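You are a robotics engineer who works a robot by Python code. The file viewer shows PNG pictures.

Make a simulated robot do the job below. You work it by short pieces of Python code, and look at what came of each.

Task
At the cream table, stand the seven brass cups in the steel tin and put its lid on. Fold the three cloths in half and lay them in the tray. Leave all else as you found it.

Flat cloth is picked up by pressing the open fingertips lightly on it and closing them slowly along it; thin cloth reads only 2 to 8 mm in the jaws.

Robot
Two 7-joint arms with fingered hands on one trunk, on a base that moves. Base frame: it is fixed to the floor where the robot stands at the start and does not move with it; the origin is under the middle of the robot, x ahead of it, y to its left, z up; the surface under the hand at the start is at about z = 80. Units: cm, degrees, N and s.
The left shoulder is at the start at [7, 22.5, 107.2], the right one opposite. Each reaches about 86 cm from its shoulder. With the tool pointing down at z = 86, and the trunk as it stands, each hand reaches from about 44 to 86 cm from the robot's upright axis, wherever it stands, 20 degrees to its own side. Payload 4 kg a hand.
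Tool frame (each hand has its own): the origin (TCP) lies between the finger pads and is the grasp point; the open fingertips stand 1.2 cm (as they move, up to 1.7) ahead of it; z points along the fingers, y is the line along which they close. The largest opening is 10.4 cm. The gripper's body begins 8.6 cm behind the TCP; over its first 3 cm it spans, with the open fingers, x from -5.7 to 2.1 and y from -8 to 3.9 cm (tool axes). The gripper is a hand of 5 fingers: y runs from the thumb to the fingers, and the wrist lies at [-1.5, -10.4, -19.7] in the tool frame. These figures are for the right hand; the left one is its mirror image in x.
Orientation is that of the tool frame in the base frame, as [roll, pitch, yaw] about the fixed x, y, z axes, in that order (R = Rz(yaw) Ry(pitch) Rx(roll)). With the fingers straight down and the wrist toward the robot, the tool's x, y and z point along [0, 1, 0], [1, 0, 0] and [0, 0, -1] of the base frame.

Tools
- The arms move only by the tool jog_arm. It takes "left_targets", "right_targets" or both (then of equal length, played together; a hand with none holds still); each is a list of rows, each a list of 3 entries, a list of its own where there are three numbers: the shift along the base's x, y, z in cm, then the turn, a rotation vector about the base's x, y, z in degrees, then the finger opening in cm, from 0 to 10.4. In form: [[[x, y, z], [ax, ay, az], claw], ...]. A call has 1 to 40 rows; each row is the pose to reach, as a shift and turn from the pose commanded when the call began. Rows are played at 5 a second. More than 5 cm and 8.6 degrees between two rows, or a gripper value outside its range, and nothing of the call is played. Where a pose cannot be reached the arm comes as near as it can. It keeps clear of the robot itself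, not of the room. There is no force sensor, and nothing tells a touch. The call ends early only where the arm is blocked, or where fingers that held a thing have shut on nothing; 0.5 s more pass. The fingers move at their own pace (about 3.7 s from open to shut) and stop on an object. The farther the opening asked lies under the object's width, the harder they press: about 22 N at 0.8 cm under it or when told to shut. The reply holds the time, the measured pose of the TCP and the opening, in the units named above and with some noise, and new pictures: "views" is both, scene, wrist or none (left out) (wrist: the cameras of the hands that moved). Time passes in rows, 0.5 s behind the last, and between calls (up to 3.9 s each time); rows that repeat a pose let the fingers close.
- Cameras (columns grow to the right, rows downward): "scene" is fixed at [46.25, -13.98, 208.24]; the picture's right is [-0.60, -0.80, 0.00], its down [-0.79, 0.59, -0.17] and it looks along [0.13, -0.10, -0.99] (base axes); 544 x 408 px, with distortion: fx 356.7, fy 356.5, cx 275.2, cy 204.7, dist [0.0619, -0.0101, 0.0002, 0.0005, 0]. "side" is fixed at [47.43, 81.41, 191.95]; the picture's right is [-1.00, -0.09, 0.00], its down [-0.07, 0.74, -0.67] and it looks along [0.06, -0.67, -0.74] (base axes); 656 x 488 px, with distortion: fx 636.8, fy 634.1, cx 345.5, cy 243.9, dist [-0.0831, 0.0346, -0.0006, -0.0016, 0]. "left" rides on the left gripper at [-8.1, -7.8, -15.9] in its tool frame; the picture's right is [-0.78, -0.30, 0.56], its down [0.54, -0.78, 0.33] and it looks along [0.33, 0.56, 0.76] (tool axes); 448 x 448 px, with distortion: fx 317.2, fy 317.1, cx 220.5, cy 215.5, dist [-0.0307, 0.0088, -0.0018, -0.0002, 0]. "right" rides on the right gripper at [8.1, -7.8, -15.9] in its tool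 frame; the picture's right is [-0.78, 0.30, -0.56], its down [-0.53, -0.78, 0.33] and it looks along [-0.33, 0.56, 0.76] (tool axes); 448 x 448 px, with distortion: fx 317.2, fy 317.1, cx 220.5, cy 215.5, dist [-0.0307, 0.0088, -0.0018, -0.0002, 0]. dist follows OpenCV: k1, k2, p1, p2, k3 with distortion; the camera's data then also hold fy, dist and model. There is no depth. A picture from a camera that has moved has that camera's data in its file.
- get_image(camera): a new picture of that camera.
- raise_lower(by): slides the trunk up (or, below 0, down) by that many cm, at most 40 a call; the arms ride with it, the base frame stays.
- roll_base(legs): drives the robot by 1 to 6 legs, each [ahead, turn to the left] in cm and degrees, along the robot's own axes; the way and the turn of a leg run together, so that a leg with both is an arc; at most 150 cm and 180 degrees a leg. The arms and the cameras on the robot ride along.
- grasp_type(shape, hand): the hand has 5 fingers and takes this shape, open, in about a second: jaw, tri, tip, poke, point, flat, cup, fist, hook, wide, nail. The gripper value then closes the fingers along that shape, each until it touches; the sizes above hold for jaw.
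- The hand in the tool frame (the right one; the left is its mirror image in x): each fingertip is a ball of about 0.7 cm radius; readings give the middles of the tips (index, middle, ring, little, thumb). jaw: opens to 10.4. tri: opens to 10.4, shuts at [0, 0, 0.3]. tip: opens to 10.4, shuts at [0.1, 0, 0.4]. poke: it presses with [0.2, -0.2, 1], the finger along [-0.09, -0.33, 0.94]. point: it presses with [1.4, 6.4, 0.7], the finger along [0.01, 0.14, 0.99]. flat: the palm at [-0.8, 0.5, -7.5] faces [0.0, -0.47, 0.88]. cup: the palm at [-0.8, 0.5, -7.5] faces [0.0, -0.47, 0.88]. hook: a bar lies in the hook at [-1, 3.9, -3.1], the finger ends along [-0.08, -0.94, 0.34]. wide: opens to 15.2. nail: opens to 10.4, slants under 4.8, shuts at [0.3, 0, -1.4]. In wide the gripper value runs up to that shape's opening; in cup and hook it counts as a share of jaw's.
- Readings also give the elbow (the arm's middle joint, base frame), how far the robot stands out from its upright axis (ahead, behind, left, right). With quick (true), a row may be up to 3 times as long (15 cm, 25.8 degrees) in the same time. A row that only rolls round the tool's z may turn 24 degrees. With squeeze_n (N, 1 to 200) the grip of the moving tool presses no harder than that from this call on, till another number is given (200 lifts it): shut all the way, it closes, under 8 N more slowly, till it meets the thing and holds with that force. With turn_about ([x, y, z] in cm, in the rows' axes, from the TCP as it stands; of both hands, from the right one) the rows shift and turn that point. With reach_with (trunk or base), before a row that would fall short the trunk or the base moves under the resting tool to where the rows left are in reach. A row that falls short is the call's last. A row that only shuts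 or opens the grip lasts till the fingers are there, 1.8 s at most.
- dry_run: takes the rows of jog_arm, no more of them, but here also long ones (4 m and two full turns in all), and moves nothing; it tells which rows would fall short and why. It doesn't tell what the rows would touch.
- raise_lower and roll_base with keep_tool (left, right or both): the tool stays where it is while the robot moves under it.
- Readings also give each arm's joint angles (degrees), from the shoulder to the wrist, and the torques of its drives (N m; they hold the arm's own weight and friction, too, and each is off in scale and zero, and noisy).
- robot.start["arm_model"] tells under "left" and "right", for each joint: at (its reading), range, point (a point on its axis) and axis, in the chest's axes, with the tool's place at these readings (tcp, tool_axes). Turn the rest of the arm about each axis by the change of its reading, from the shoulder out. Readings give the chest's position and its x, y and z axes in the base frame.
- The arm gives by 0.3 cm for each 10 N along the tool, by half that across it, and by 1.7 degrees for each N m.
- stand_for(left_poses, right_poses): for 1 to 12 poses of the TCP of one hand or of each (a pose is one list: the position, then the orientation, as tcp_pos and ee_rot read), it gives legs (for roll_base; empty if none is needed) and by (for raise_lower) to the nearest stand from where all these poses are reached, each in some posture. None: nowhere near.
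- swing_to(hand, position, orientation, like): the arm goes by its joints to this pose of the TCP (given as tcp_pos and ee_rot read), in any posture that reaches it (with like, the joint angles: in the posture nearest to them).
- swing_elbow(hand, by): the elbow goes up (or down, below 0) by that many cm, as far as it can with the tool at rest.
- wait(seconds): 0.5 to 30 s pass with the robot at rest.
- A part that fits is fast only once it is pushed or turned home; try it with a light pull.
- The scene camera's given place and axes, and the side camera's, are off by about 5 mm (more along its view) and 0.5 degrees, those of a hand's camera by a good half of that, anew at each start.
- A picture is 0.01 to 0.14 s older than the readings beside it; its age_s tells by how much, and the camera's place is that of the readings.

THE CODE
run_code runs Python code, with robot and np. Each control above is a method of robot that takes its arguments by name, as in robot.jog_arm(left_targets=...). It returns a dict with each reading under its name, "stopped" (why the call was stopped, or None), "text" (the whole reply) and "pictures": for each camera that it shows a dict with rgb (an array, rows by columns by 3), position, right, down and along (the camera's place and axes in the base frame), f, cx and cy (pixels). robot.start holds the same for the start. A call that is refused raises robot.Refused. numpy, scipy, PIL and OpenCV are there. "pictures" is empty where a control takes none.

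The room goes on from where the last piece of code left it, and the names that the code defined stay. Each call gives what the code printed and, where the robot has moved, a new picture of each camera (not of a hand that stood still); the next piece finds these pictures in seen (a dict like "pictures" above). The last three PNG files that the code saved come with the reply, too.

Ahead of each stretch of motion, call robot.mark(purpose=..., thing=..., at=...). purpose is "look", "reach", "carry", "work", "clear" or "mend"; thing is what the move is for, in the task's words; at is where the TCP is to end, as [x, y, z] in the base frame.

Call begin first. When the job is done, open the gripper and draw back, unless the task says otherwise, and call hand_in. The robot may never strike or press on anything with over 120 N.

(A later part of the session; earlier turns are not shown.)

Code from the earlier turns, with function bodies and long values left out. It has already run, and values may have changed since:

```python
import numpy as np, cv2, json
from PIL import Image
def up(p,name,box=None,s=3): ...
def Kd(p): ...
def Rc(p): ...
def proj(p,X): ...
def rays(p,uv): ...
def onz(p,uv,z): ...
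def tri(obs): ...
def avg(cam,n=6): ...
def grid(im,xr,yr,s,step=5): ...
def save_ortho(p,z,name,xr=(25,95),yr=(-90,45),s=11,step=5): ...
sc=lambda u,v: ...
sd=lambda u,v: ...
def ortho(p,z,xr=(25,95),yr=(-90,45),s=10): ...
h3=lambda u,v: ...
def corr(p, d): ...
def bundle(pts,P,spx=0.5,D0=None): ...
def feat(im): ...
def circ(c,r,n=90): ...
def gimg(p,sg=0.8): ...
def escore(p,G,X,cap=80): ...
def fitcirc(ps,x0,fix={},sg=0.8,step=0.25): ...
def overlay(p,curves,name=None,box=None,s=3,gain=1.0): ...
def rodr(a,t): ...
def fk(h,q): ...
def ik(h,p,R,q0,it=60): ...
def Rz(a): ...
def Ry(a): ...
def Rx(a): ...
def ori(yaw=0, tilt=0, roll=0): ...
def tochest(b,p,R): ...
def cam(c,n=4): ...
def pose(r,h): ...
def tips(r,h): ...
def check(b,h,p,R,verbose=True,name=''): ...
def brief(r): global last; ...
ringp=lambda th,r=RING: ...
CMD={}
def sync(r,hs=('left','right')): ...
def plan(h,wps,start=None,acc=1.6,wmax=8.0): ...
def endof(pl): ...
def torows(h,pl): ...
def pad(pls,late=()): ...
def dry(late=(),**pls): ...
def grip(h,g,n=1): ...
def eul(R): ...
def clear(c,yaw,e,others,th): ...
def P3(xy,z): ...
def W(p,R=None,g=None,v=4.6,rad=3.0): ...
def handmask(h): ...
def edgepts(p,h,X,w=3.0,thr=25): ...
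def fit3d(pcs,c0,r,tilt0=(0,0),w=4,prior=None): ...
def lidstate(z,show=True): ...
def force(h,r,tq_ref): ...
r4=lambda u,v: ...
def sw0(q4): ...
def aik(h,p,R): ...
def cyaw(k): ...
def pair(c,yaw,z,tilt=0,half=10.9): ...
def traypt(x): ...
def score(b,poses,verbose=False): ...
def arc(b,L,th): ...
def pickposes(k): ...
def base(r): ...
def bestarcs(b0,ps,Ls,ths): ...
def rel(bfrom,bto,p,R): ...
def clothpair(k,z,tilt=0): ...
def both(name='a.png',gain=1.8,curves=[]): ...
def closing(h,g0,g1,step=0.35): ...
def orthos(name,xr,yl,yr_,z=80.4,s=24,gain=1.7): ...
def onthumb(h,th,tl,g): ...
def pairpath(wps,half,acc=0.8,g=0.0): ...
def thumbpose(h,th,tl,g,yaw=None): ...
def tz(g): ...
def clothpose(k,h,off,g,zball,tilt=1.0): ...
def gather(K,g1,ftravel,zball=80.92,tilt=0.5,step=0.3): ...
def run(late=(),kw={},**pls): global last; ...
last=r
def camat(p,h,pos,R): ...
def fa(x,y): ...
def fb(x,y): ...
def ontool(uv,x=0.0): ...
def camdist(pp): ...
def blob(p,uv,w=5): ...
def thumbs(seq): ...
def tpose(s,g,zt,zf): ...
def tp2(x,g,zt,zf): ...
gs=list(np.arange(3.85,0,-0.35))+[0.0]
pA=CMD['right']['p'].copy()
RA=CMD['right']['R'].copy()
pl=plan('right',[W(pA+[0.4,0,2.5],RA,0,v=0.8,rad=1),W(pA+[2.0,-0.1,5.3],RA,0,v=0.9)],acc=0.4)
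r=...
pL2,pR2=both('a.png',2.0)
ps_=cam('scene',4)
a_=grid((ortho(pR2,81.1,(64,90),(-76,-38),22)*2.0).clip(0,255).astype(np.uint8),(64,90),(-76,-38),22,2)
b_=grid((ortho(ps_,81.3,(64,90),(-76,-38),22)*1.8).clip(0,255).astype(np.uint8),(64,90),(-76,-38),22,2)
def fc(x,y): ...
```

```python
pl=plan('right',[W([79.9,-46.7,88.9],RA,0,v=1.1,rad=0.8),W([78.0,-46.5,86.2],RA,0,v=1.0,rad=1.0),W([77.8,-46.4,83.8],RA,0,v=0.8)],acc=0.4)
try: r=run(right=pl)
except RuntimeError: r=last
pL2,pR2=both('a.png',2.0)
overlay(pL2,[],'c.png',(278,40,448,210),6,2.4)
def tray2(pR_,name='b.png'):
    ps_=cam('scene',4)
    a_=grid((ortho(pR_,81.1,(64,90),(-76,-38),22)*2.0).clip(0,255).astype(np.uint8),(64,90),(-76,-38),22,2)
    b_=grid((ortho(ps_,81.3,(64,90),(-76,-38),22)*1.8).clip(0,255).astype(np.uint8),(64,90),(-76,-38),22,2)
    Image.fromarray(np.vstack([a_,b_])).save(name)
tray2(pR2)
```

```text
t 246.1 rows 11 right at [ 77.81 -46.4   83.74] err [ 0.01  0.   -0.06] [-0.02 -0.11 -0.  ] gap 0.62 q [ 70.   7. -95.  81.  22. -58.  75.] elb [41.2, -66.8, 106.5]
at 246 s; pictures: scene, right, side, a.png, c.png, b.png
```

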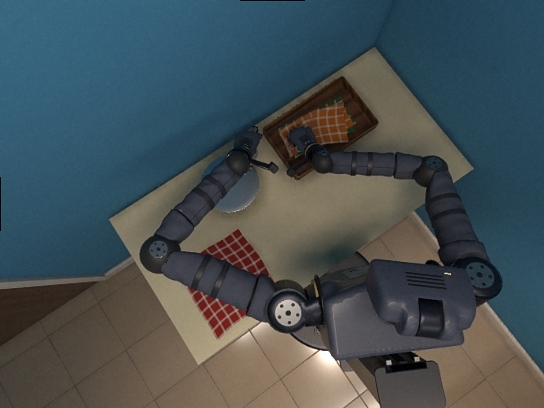

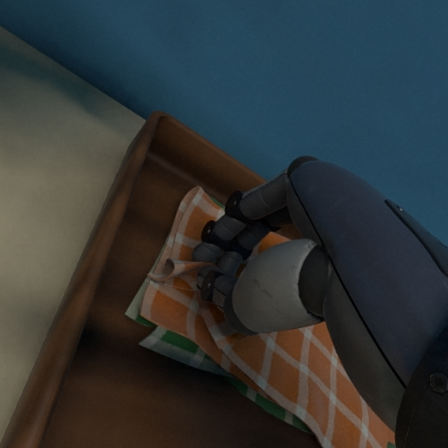

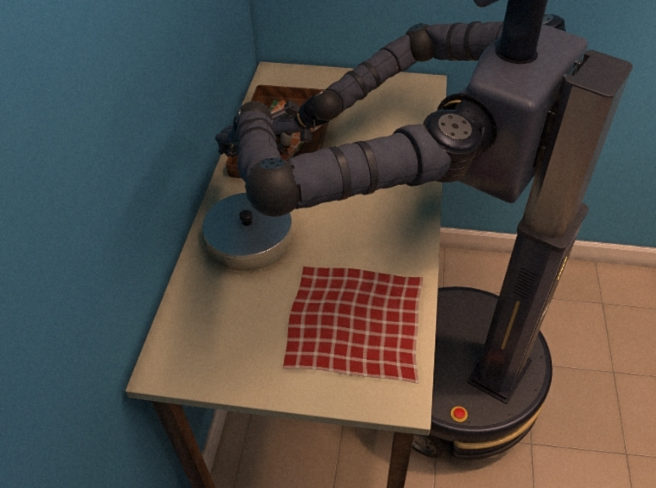

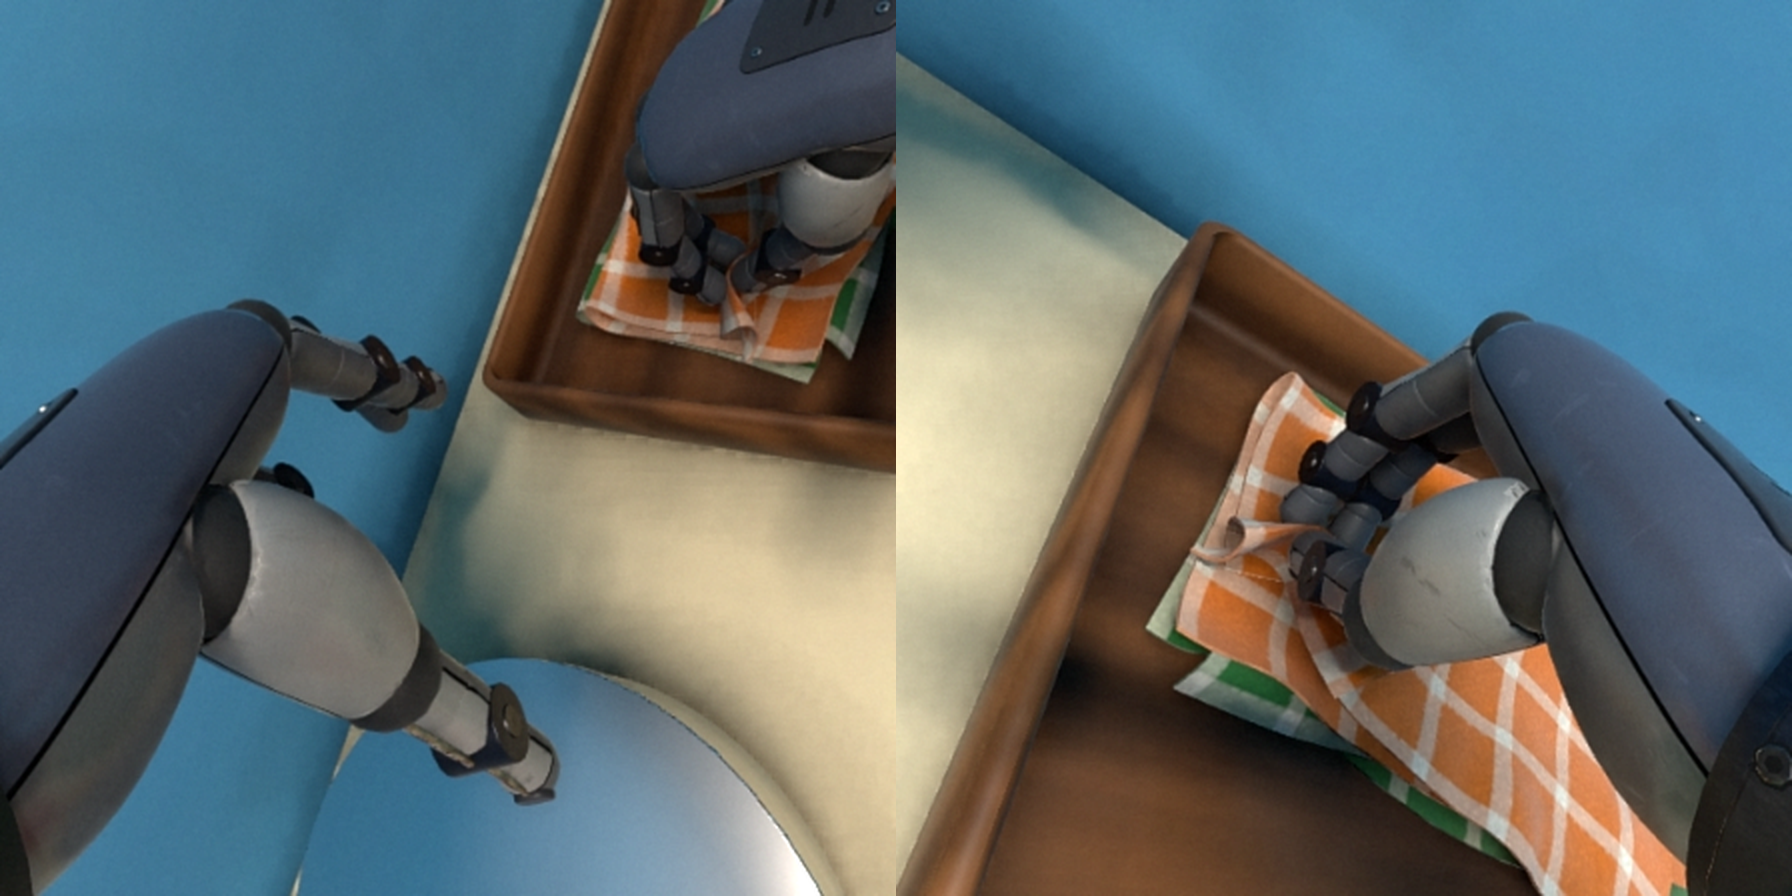

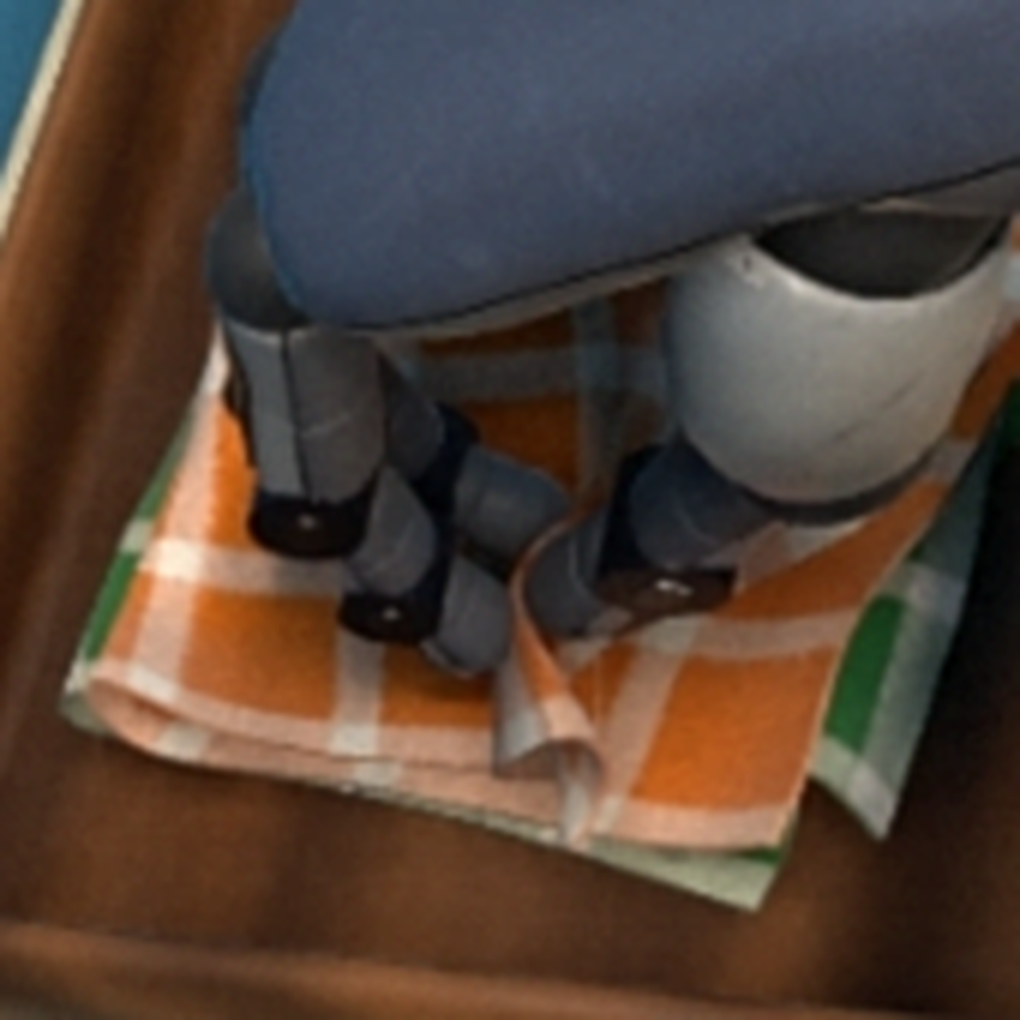

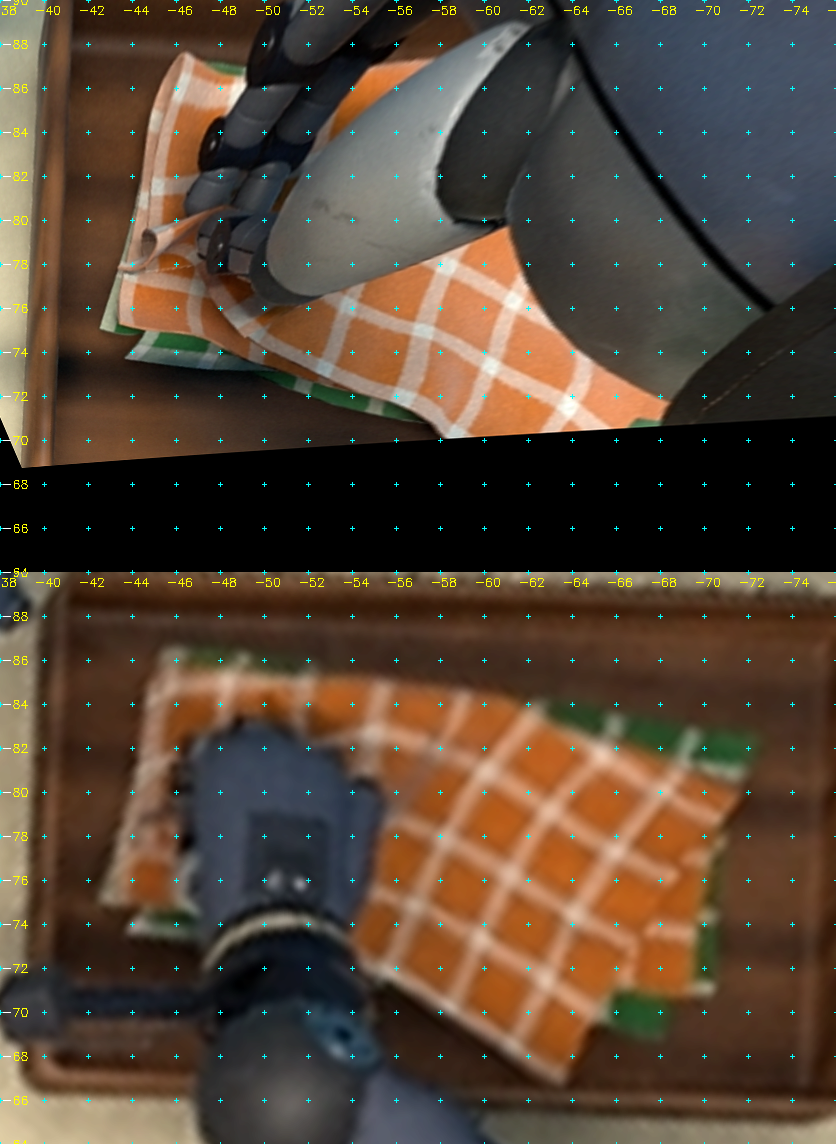

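```python
pl=plan('right',[W([75.4,-46.1,82.75],RA,0,v=0.8,rad=0.3),W([75.6,-46.15,82.5],RA,0,v=0.5,rad=0.2),W([78.3,-46.6,82.5],RA,0,v=0.5)],acc=0.4)
try: r=run(right=pl)
except RuntimeError: r=last
pL2=cam('left',3);pR2=cam('right',3)
overlay(pL2,[],'c.png',(278,40,448,210),6,2.4)
overlay(pR2,[],'a.png',None,2,2.0)
tray2(pR2)
```

```text
t 248.4 rows 10 right at [ 78.32 -46.61  82.56] err [ 0.02 -0.01  0.06] [-0.12 -0.09  0.  ] gap 0.6 q [ 69.   6. -95.  78.  22. -56.  75.] elb [41.31, -66.3, 106.1]
at 248 s; pictures: scene, right, side, c.png, a.png, b.png
```

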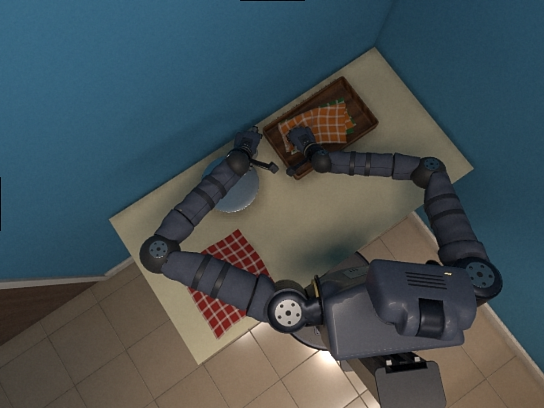

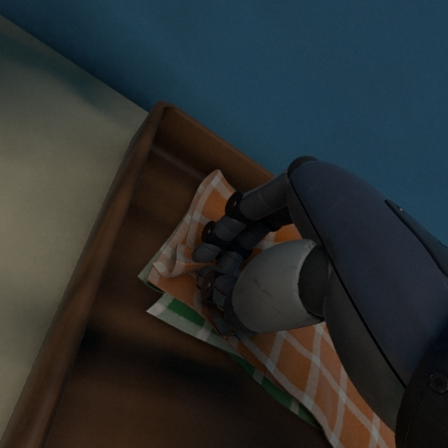

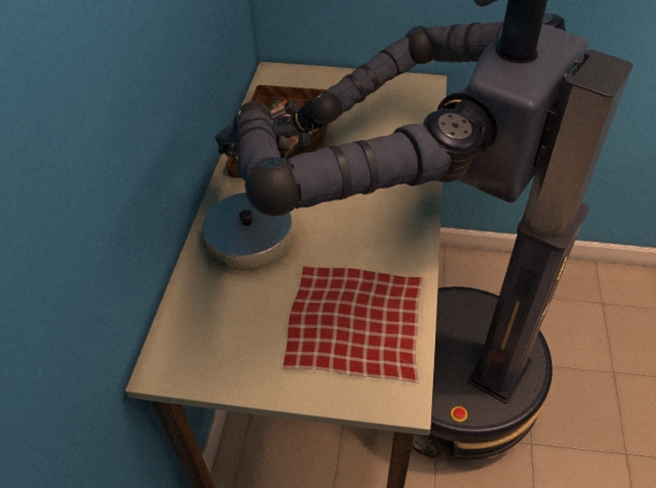

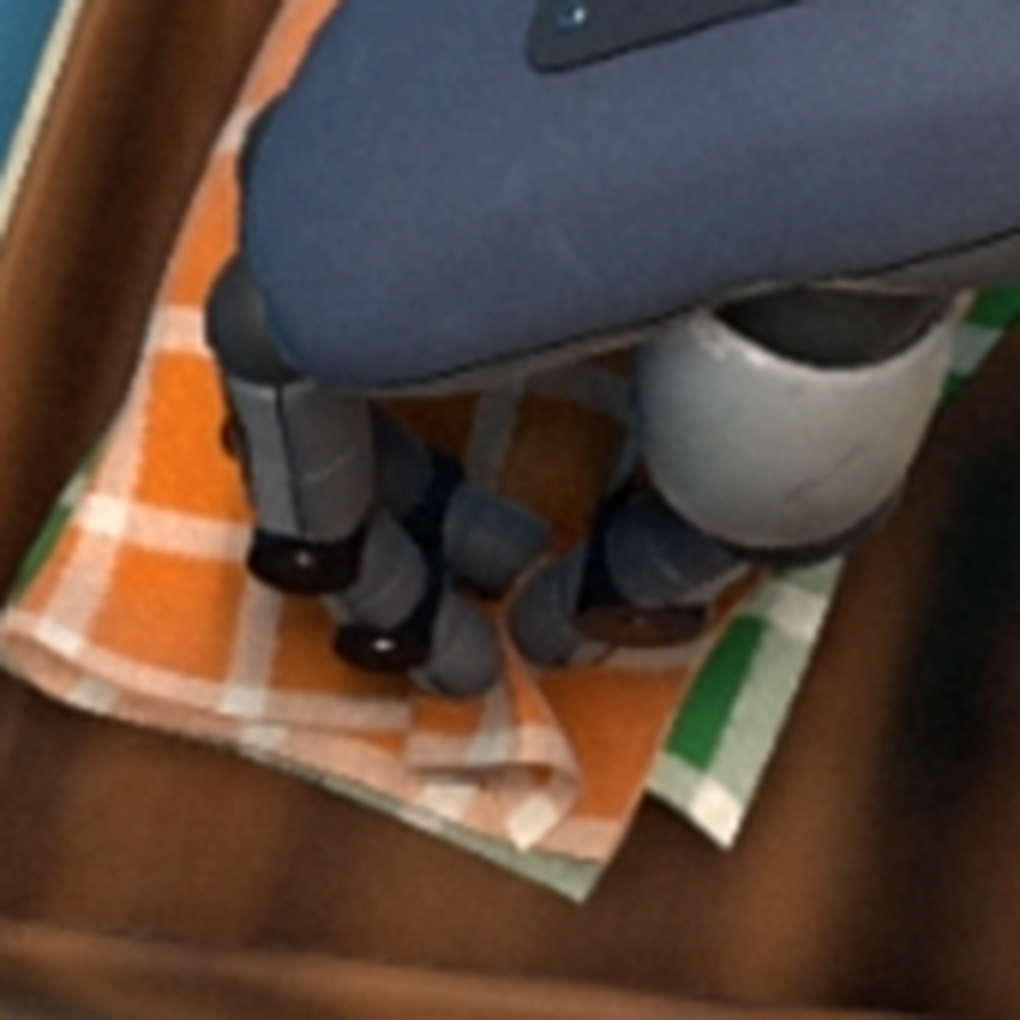

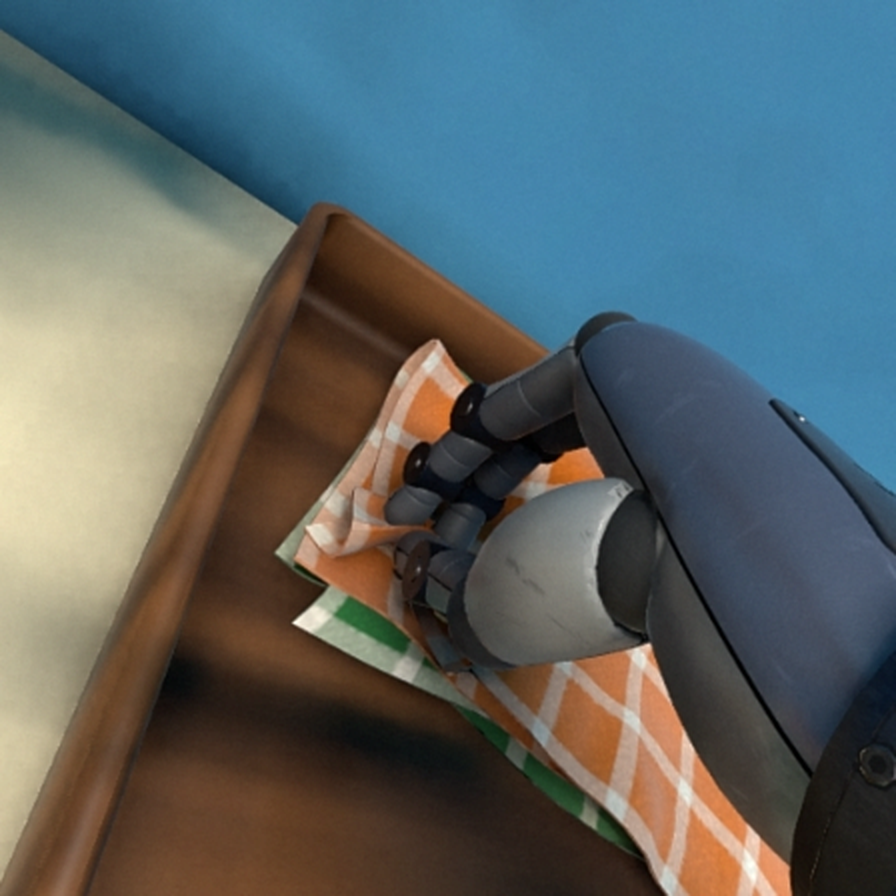

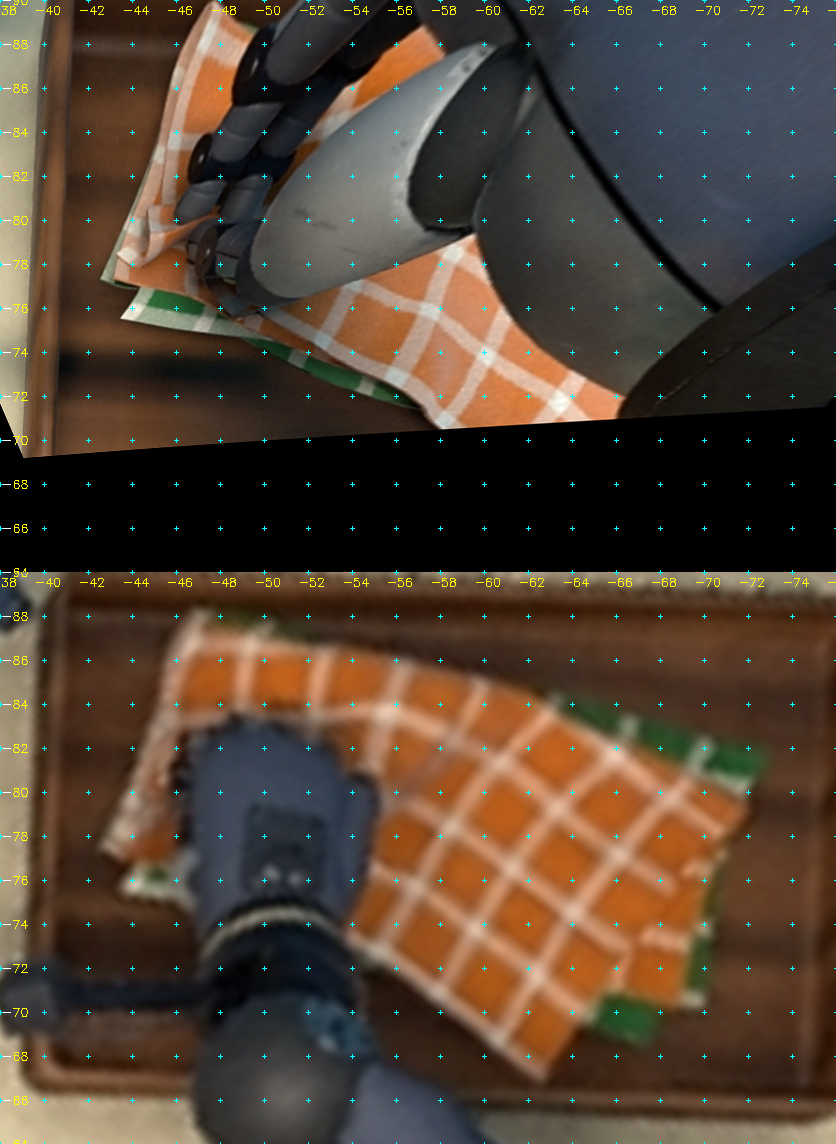

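```python
a1=plan('right',[W([77.0,-46.4,82.85],RA,0,v=0.6,rad=0.2),W([76.8,-46.35,81.95],RA,0,v=0.5,rad=0.2),W([74.2,-46.1,81.95],RA,0,v=0.6)],acc=0.4)
a2=[(np.array([74.2-0.1*i,-46.1,81.95+0.35*i]),RA,0.7+0.55*i) for i in range(1,6)]
Rn=ori(-2,12)
a3=plan('right',[W([73.6,-46.6,88.0],RA,5.5,v=1.4,rad=2),W([73.0,-57.0,90.0],Rn,10.4,v=2.2)],start=endof(a2),acc=0.8)
pl=a1+a2+a3; print(len(pl))
try: r=run(right=pl)
except RuntimeError: r=last
pL2=cam('left',3);pR2=cam('right',3)
overlay(pL2,[],'c.png',(278,0,448,210),5,2.4)
overlay(pR2,[],'a.png',None,2,2.0)
tray2(pR2)
```

```text
23
t 253.4 rows 23 right at [ 73.02 -57.01  90.03] err [ 0.02 -0.01  0.03] [-0.2   0.01 -0.  ] gap 9.78 q [ 78.  28. -94.  97.  36. -50.  61.] elb [34.0, -76.3, 111.8]
at 255 s; pictures: scene, right, side, c.png, a.png, b.png
```

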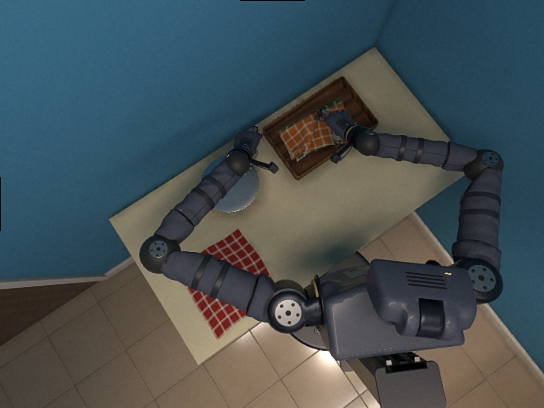

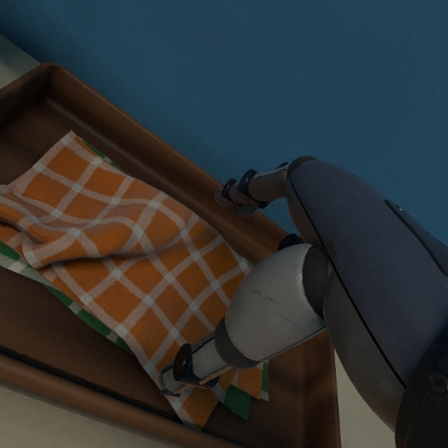

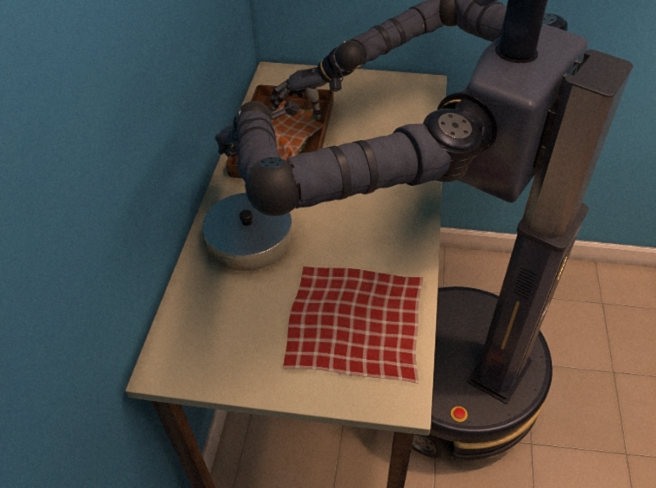

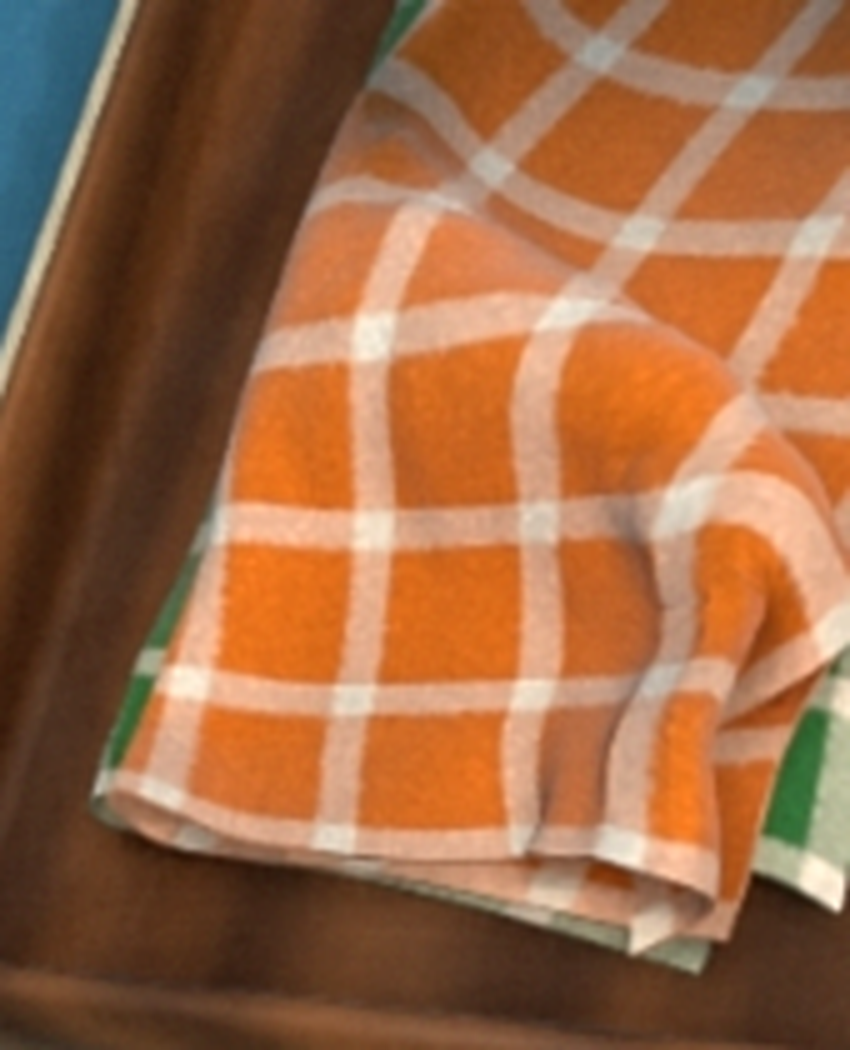

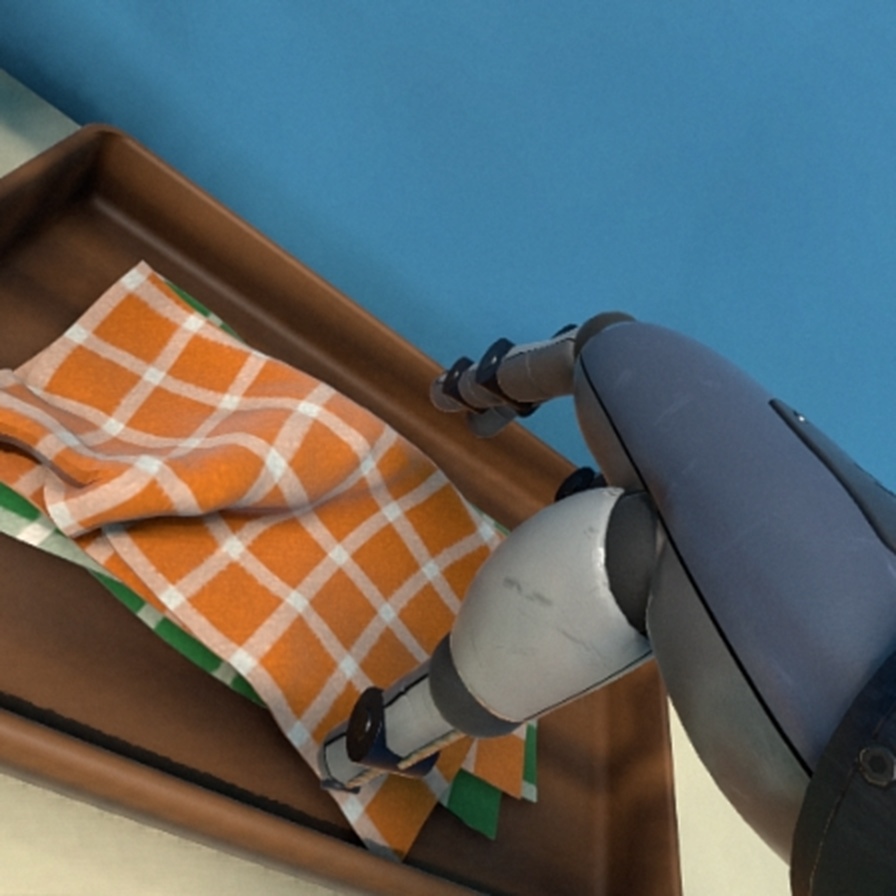

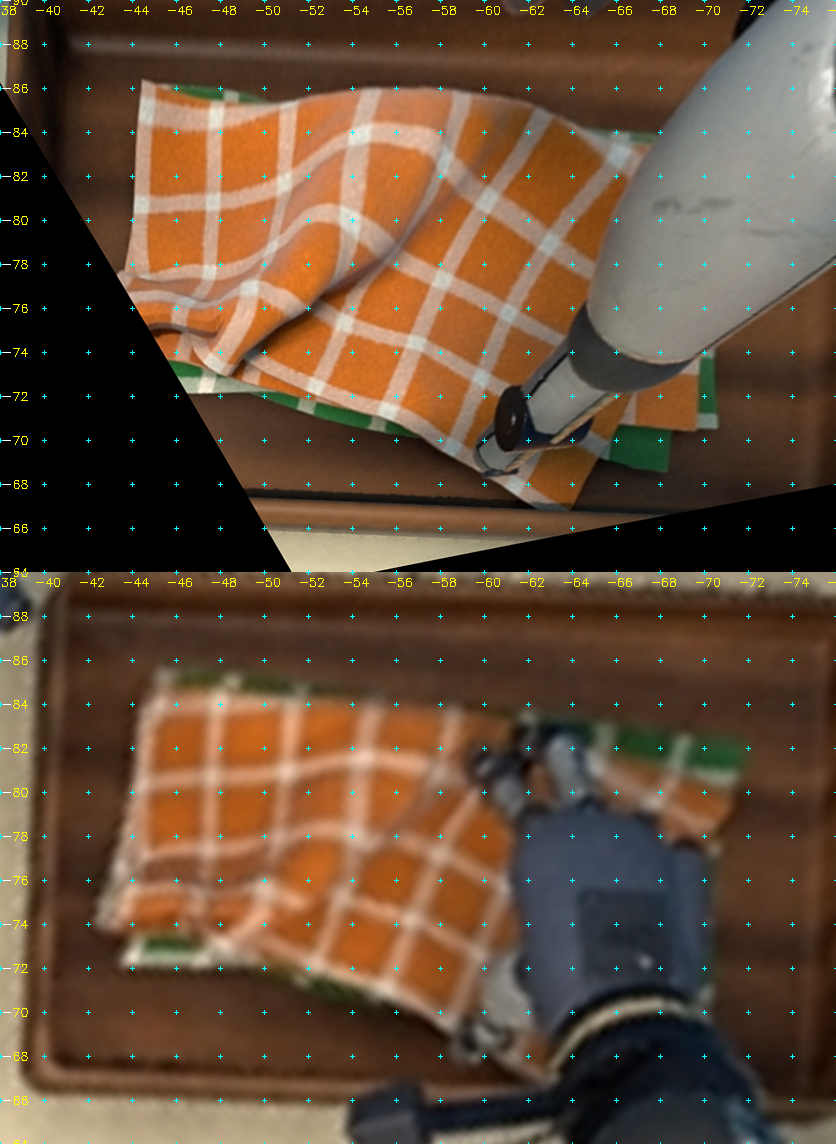

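```python
def fl(x,y): return (278+x/5,y/5)
for n,a_,b_ in [('s2c2',(657,680),(66,440)),('s2c3',(690,505),(148,465)),('s3c2',(532,695),(105,420)),('s3c3',(540,522),(195,440)),('s3c4',(570,312),(276,463)),('s4c1',(335,838),(78,333)),('s4c2',(350,702),(153,377)),('s4c3',(372,530),(229,403)),('s4c4',(372,335),(311,410)),('s2c1',(622,845),(8,379))]:
    X,e=tri([(pL2,fl(*a_)),(pR2,(b_[0]/2,b_[1]/2))]); print(n,X.round(2),np.round(e,1).tolist())
print('left cam on floor: green top',onz(pL2,np.array([fl(843,912)]),80.8).round(2),'green low',onz(pL2,np.array([fl(702,974)]),80.7).round(2),'o low',onz(pL2,np.array([fl(733,941)]),81.6).round(2),'top corner',onz(pL2,np.array([fl(633,957)]),81.6).round(2))
print('roll outline',onz(pL2,np.array([fl(718,890),fl(715,780),fl(733,680)]),82.3).round(2).tolist())
print('right: green low',onz(pR2,np.array([(496,839)])/2,80.75).round(2),'o low',onz(pR2,np.array([(522,798)])/2,81.2).round(2),'g top',onz(pR2,np.array([(538,802)])/2,81.0).round(2))
print('top near edge',onz(pR2,np.array([(366,848),(335,795),(285,735),(250,685)])/2,80.85).round(2).tolist(),'side',onz(pR2,np.array([(402,861),(440,797),(462,765)])/2,80.85).round(2).tolist())
print('rim in',onz(pR2,np.array([(0,712),(200,785),(402,862),(500,893)])/2,84.7).round(2).tolist())
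overlay(pR2,[],'a.png',(130,330,300,448),6,2.2)
```

```text
s2c2 [ 75.09 -46.64  82.92] [[0.0, 0.0], [0.0, -0.0]]
s2c3 [ 74.92 -49.21  84.06] [[-0.7, -0.5], [-0.9, 0.5]]
s3c2 [ 77.28 -47.19  81.74] [[-0.2, -0.1], [-0.2, 0.1]]
s3c3 [ 77.58 -50.21  82.79] [[-1.3, -1.1], [-1.8, 1.0]]
s3c4 [ 77.21 -53.06  84.63] [[-0.6, -0.6], [-0.8, 0.5]]
s4c1 [ 80.34 -44.5   81.49] [[-0.7, -0.6], [-1.1, 0.5]]
s4c2 [ 80.81 -47.7   80.96] [[-0.2, -0.2], [-0.3, 0.2]]
s4c3 [ 80.7  -50.81  82.14] [[-0.2, -0.2], [-0.3, 0.2]]
s4c4 [ 80.74 -53.62  84.34] [[-0.6, -0.6], [-0.8, 0.5]]
s2c1 [ 75.55 -43.91  83.03] [[-5.1, -3.9], [-7.8, 3.4]]
left cam on floor: green top [[ 72.24 -43.56  80.8 ]] green low [[ 74.04 -42.41  80.7 ]] o low [[ 73.57 -42.62  81.6 ]] top corner [[ 74.94 -42.26  81.6 ]]
roll outline [[73.8, -43.17, 82.3], [74.11, -45.12, 82.3], [74.1, -46.96, 82.3]]
right: green low [[ 68.67 -68.74  80.75]] o low [[ 70.44 -69.68  81.2 ]] g top [[ 70.6  -70.85  81.  ]]
top near edge [[66.94, -62.47, 80.85], [68.25, -60.75, 80.85], [69.57, -58.18, 80.85], [70.75, -56.29, 80.85]] side [[66.88, -64.12, 80.85], [69.43, -65.49, 80.85], [70.94, -66.44, 80.85]]
rim in [[66.54, -49.21, 84.7], [66.42, -54.57, 84.7], [66.12, -61.52, 84.7], [66.1, -65.64, 84.7]]
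at 255 s; pictures: a.png
```

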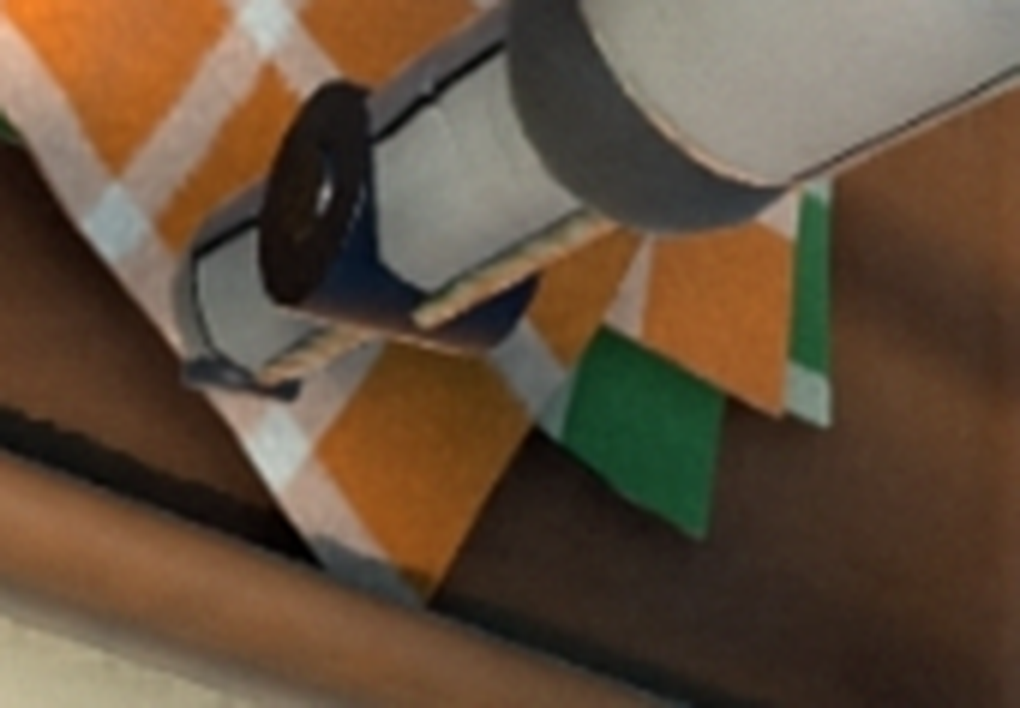

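```python
YL=-20; YR=0
def tpg(h,xy,g,zt,zf,yaw): return thumbpose(h,P3(xy,zt),np.degrees(np.arcsin((zf-zt+0.06)/(g+1.4))),g,yaw)
TLxy=np.array([72.85,-44.5]); TRxy=np.array([67.55,-63.2])
A=tpg('left',TLxy,4.3,88.0,87.5,YL); B=tpg('left',TLxy,4.3,82.25,81.72,YL)
pl={'left':plan('left',[W(A[0],A[1],4.3,v=2.4,rad=2),W(B[0],B[1],4.3,v=0.9)],acc=0.8)}
A=thumbpose('right',P3(TRxy+[0.3,0],87.0),14,10.4,YR); B=thumbpose('right',P3(TRxy,81.3),14,10.4,YR)
pl['right']=plan('right',[W(A[0],A[1],10.4,v=2.0,rad=1.5),W(B[0],B[1],10.4,v=0.9)],acc=0.8)
pp=pad(pl,()); cd=camdist(pp); print(cd,[len(v) for v in pl.values()]); print(dry(**pl)['text'][:30])
```

```text
[19.9, 19.4, 18.5, 17.2, 15.0, 12.7, 10.7, 9.2, 8.7, 8.5, 8.0, 7.5, 7.1, 6.8] [14, 10]
dry: every row is in reach
left fingertips at the last pose, as now bent (base frame): [[80.6, -48.2, 81.5], [81.3, -46.7, 81.4], [76.2, -43.0, 87.8], [76.5, -42.0, 88.5], [69.9, -43.4, 82.7]]
right fingertips at the last pose, as now bent (base frame): [[78.9, -62.3, 84.1], [79.0, -64.0, 84.0], [71.2, -65.7, 88.2], [70.9, -66.8, 88.8], [67.5, -63.2, 81.4]]
every row is in reach
left fin
at 257 s; pictures: scene, side
```

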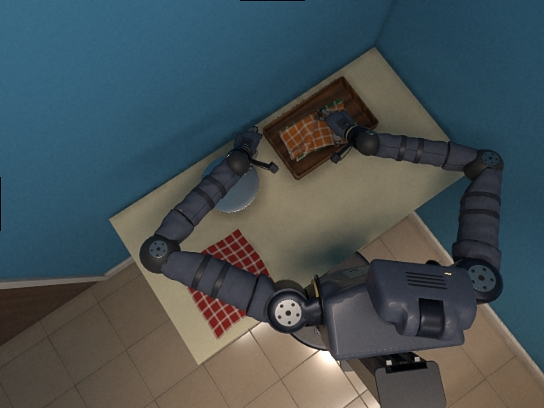

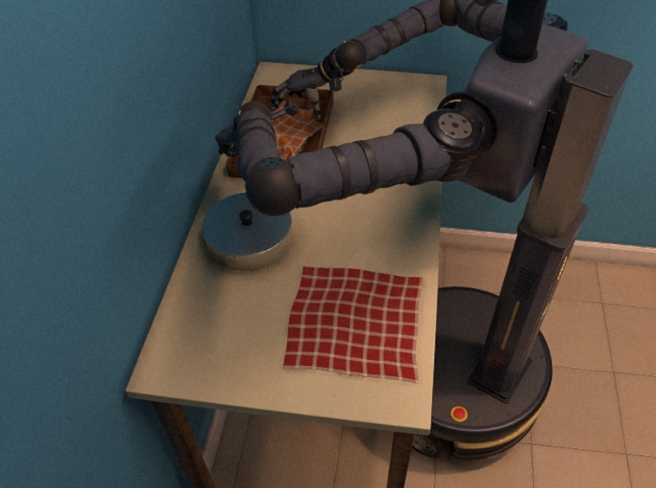

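```python
robot.mark(purpose='mend',thing='orange cloth',at=list(thumbpose('right',(68.0,-68.6,81.3),14,10.4,YR)[0]))
pp=pad(pl,('right',))
if min(camdist(pp))<6.3: pp=pad(pl,())
Wp=lambda xy,v,rad=1: W(*thumbpose('right',P3(xy,81.3),14,10.4,YR)[:2],10.4,v=v,rad=rad)
dr=plan('right',[Wp([67.6,-66.5],0.6),Wp([67.9,-68.6],0.6)],start=endof(pp['right']),acc=0.3)
pl2={'left':pp['left'],'right':pp['right']+[pp['right'][-1]]+dr}
try: r=run(**pl2)
except RuntimeError: r=last
for h in CMD: print(h,tips(r,h)[[0,1,4]].round(2).tolist())
pL2,pR2=both('a.png',2.0)
tray2(pR2)
```

```text
t 263.0 rows 25 left at [ 75.55 -45.43  82.37] err [0.01 0.05 0.08] [-0.01 -0.03 -0.1 ] gap 4.33 q [  86.   29. -112.   96.   48.  -64.   94.] elb [70.2, -12.7, 115.5]
t 263.0 rows 25 right at [ 73.52 -68.63  83.06] err [-0.04 -0.03  0.06] [-0.2  0.3 -0.1] gap 10.23 q [ 74.  34. -99.  81.  43. -27.  46.] elb [30.6, -78.1, 110.3]
left [[77.93, -47.26, 81.78], [78.49, -45.49, 81.79], [72.84, -44.5, 82.31]]
right [[79.2, -67.78, 84.15], [79.32, -69.43, 84.12], [67.85, -68.62, 81.54]]
at 263 s; pictures: scene, right, left, side, a.png, b.png
```

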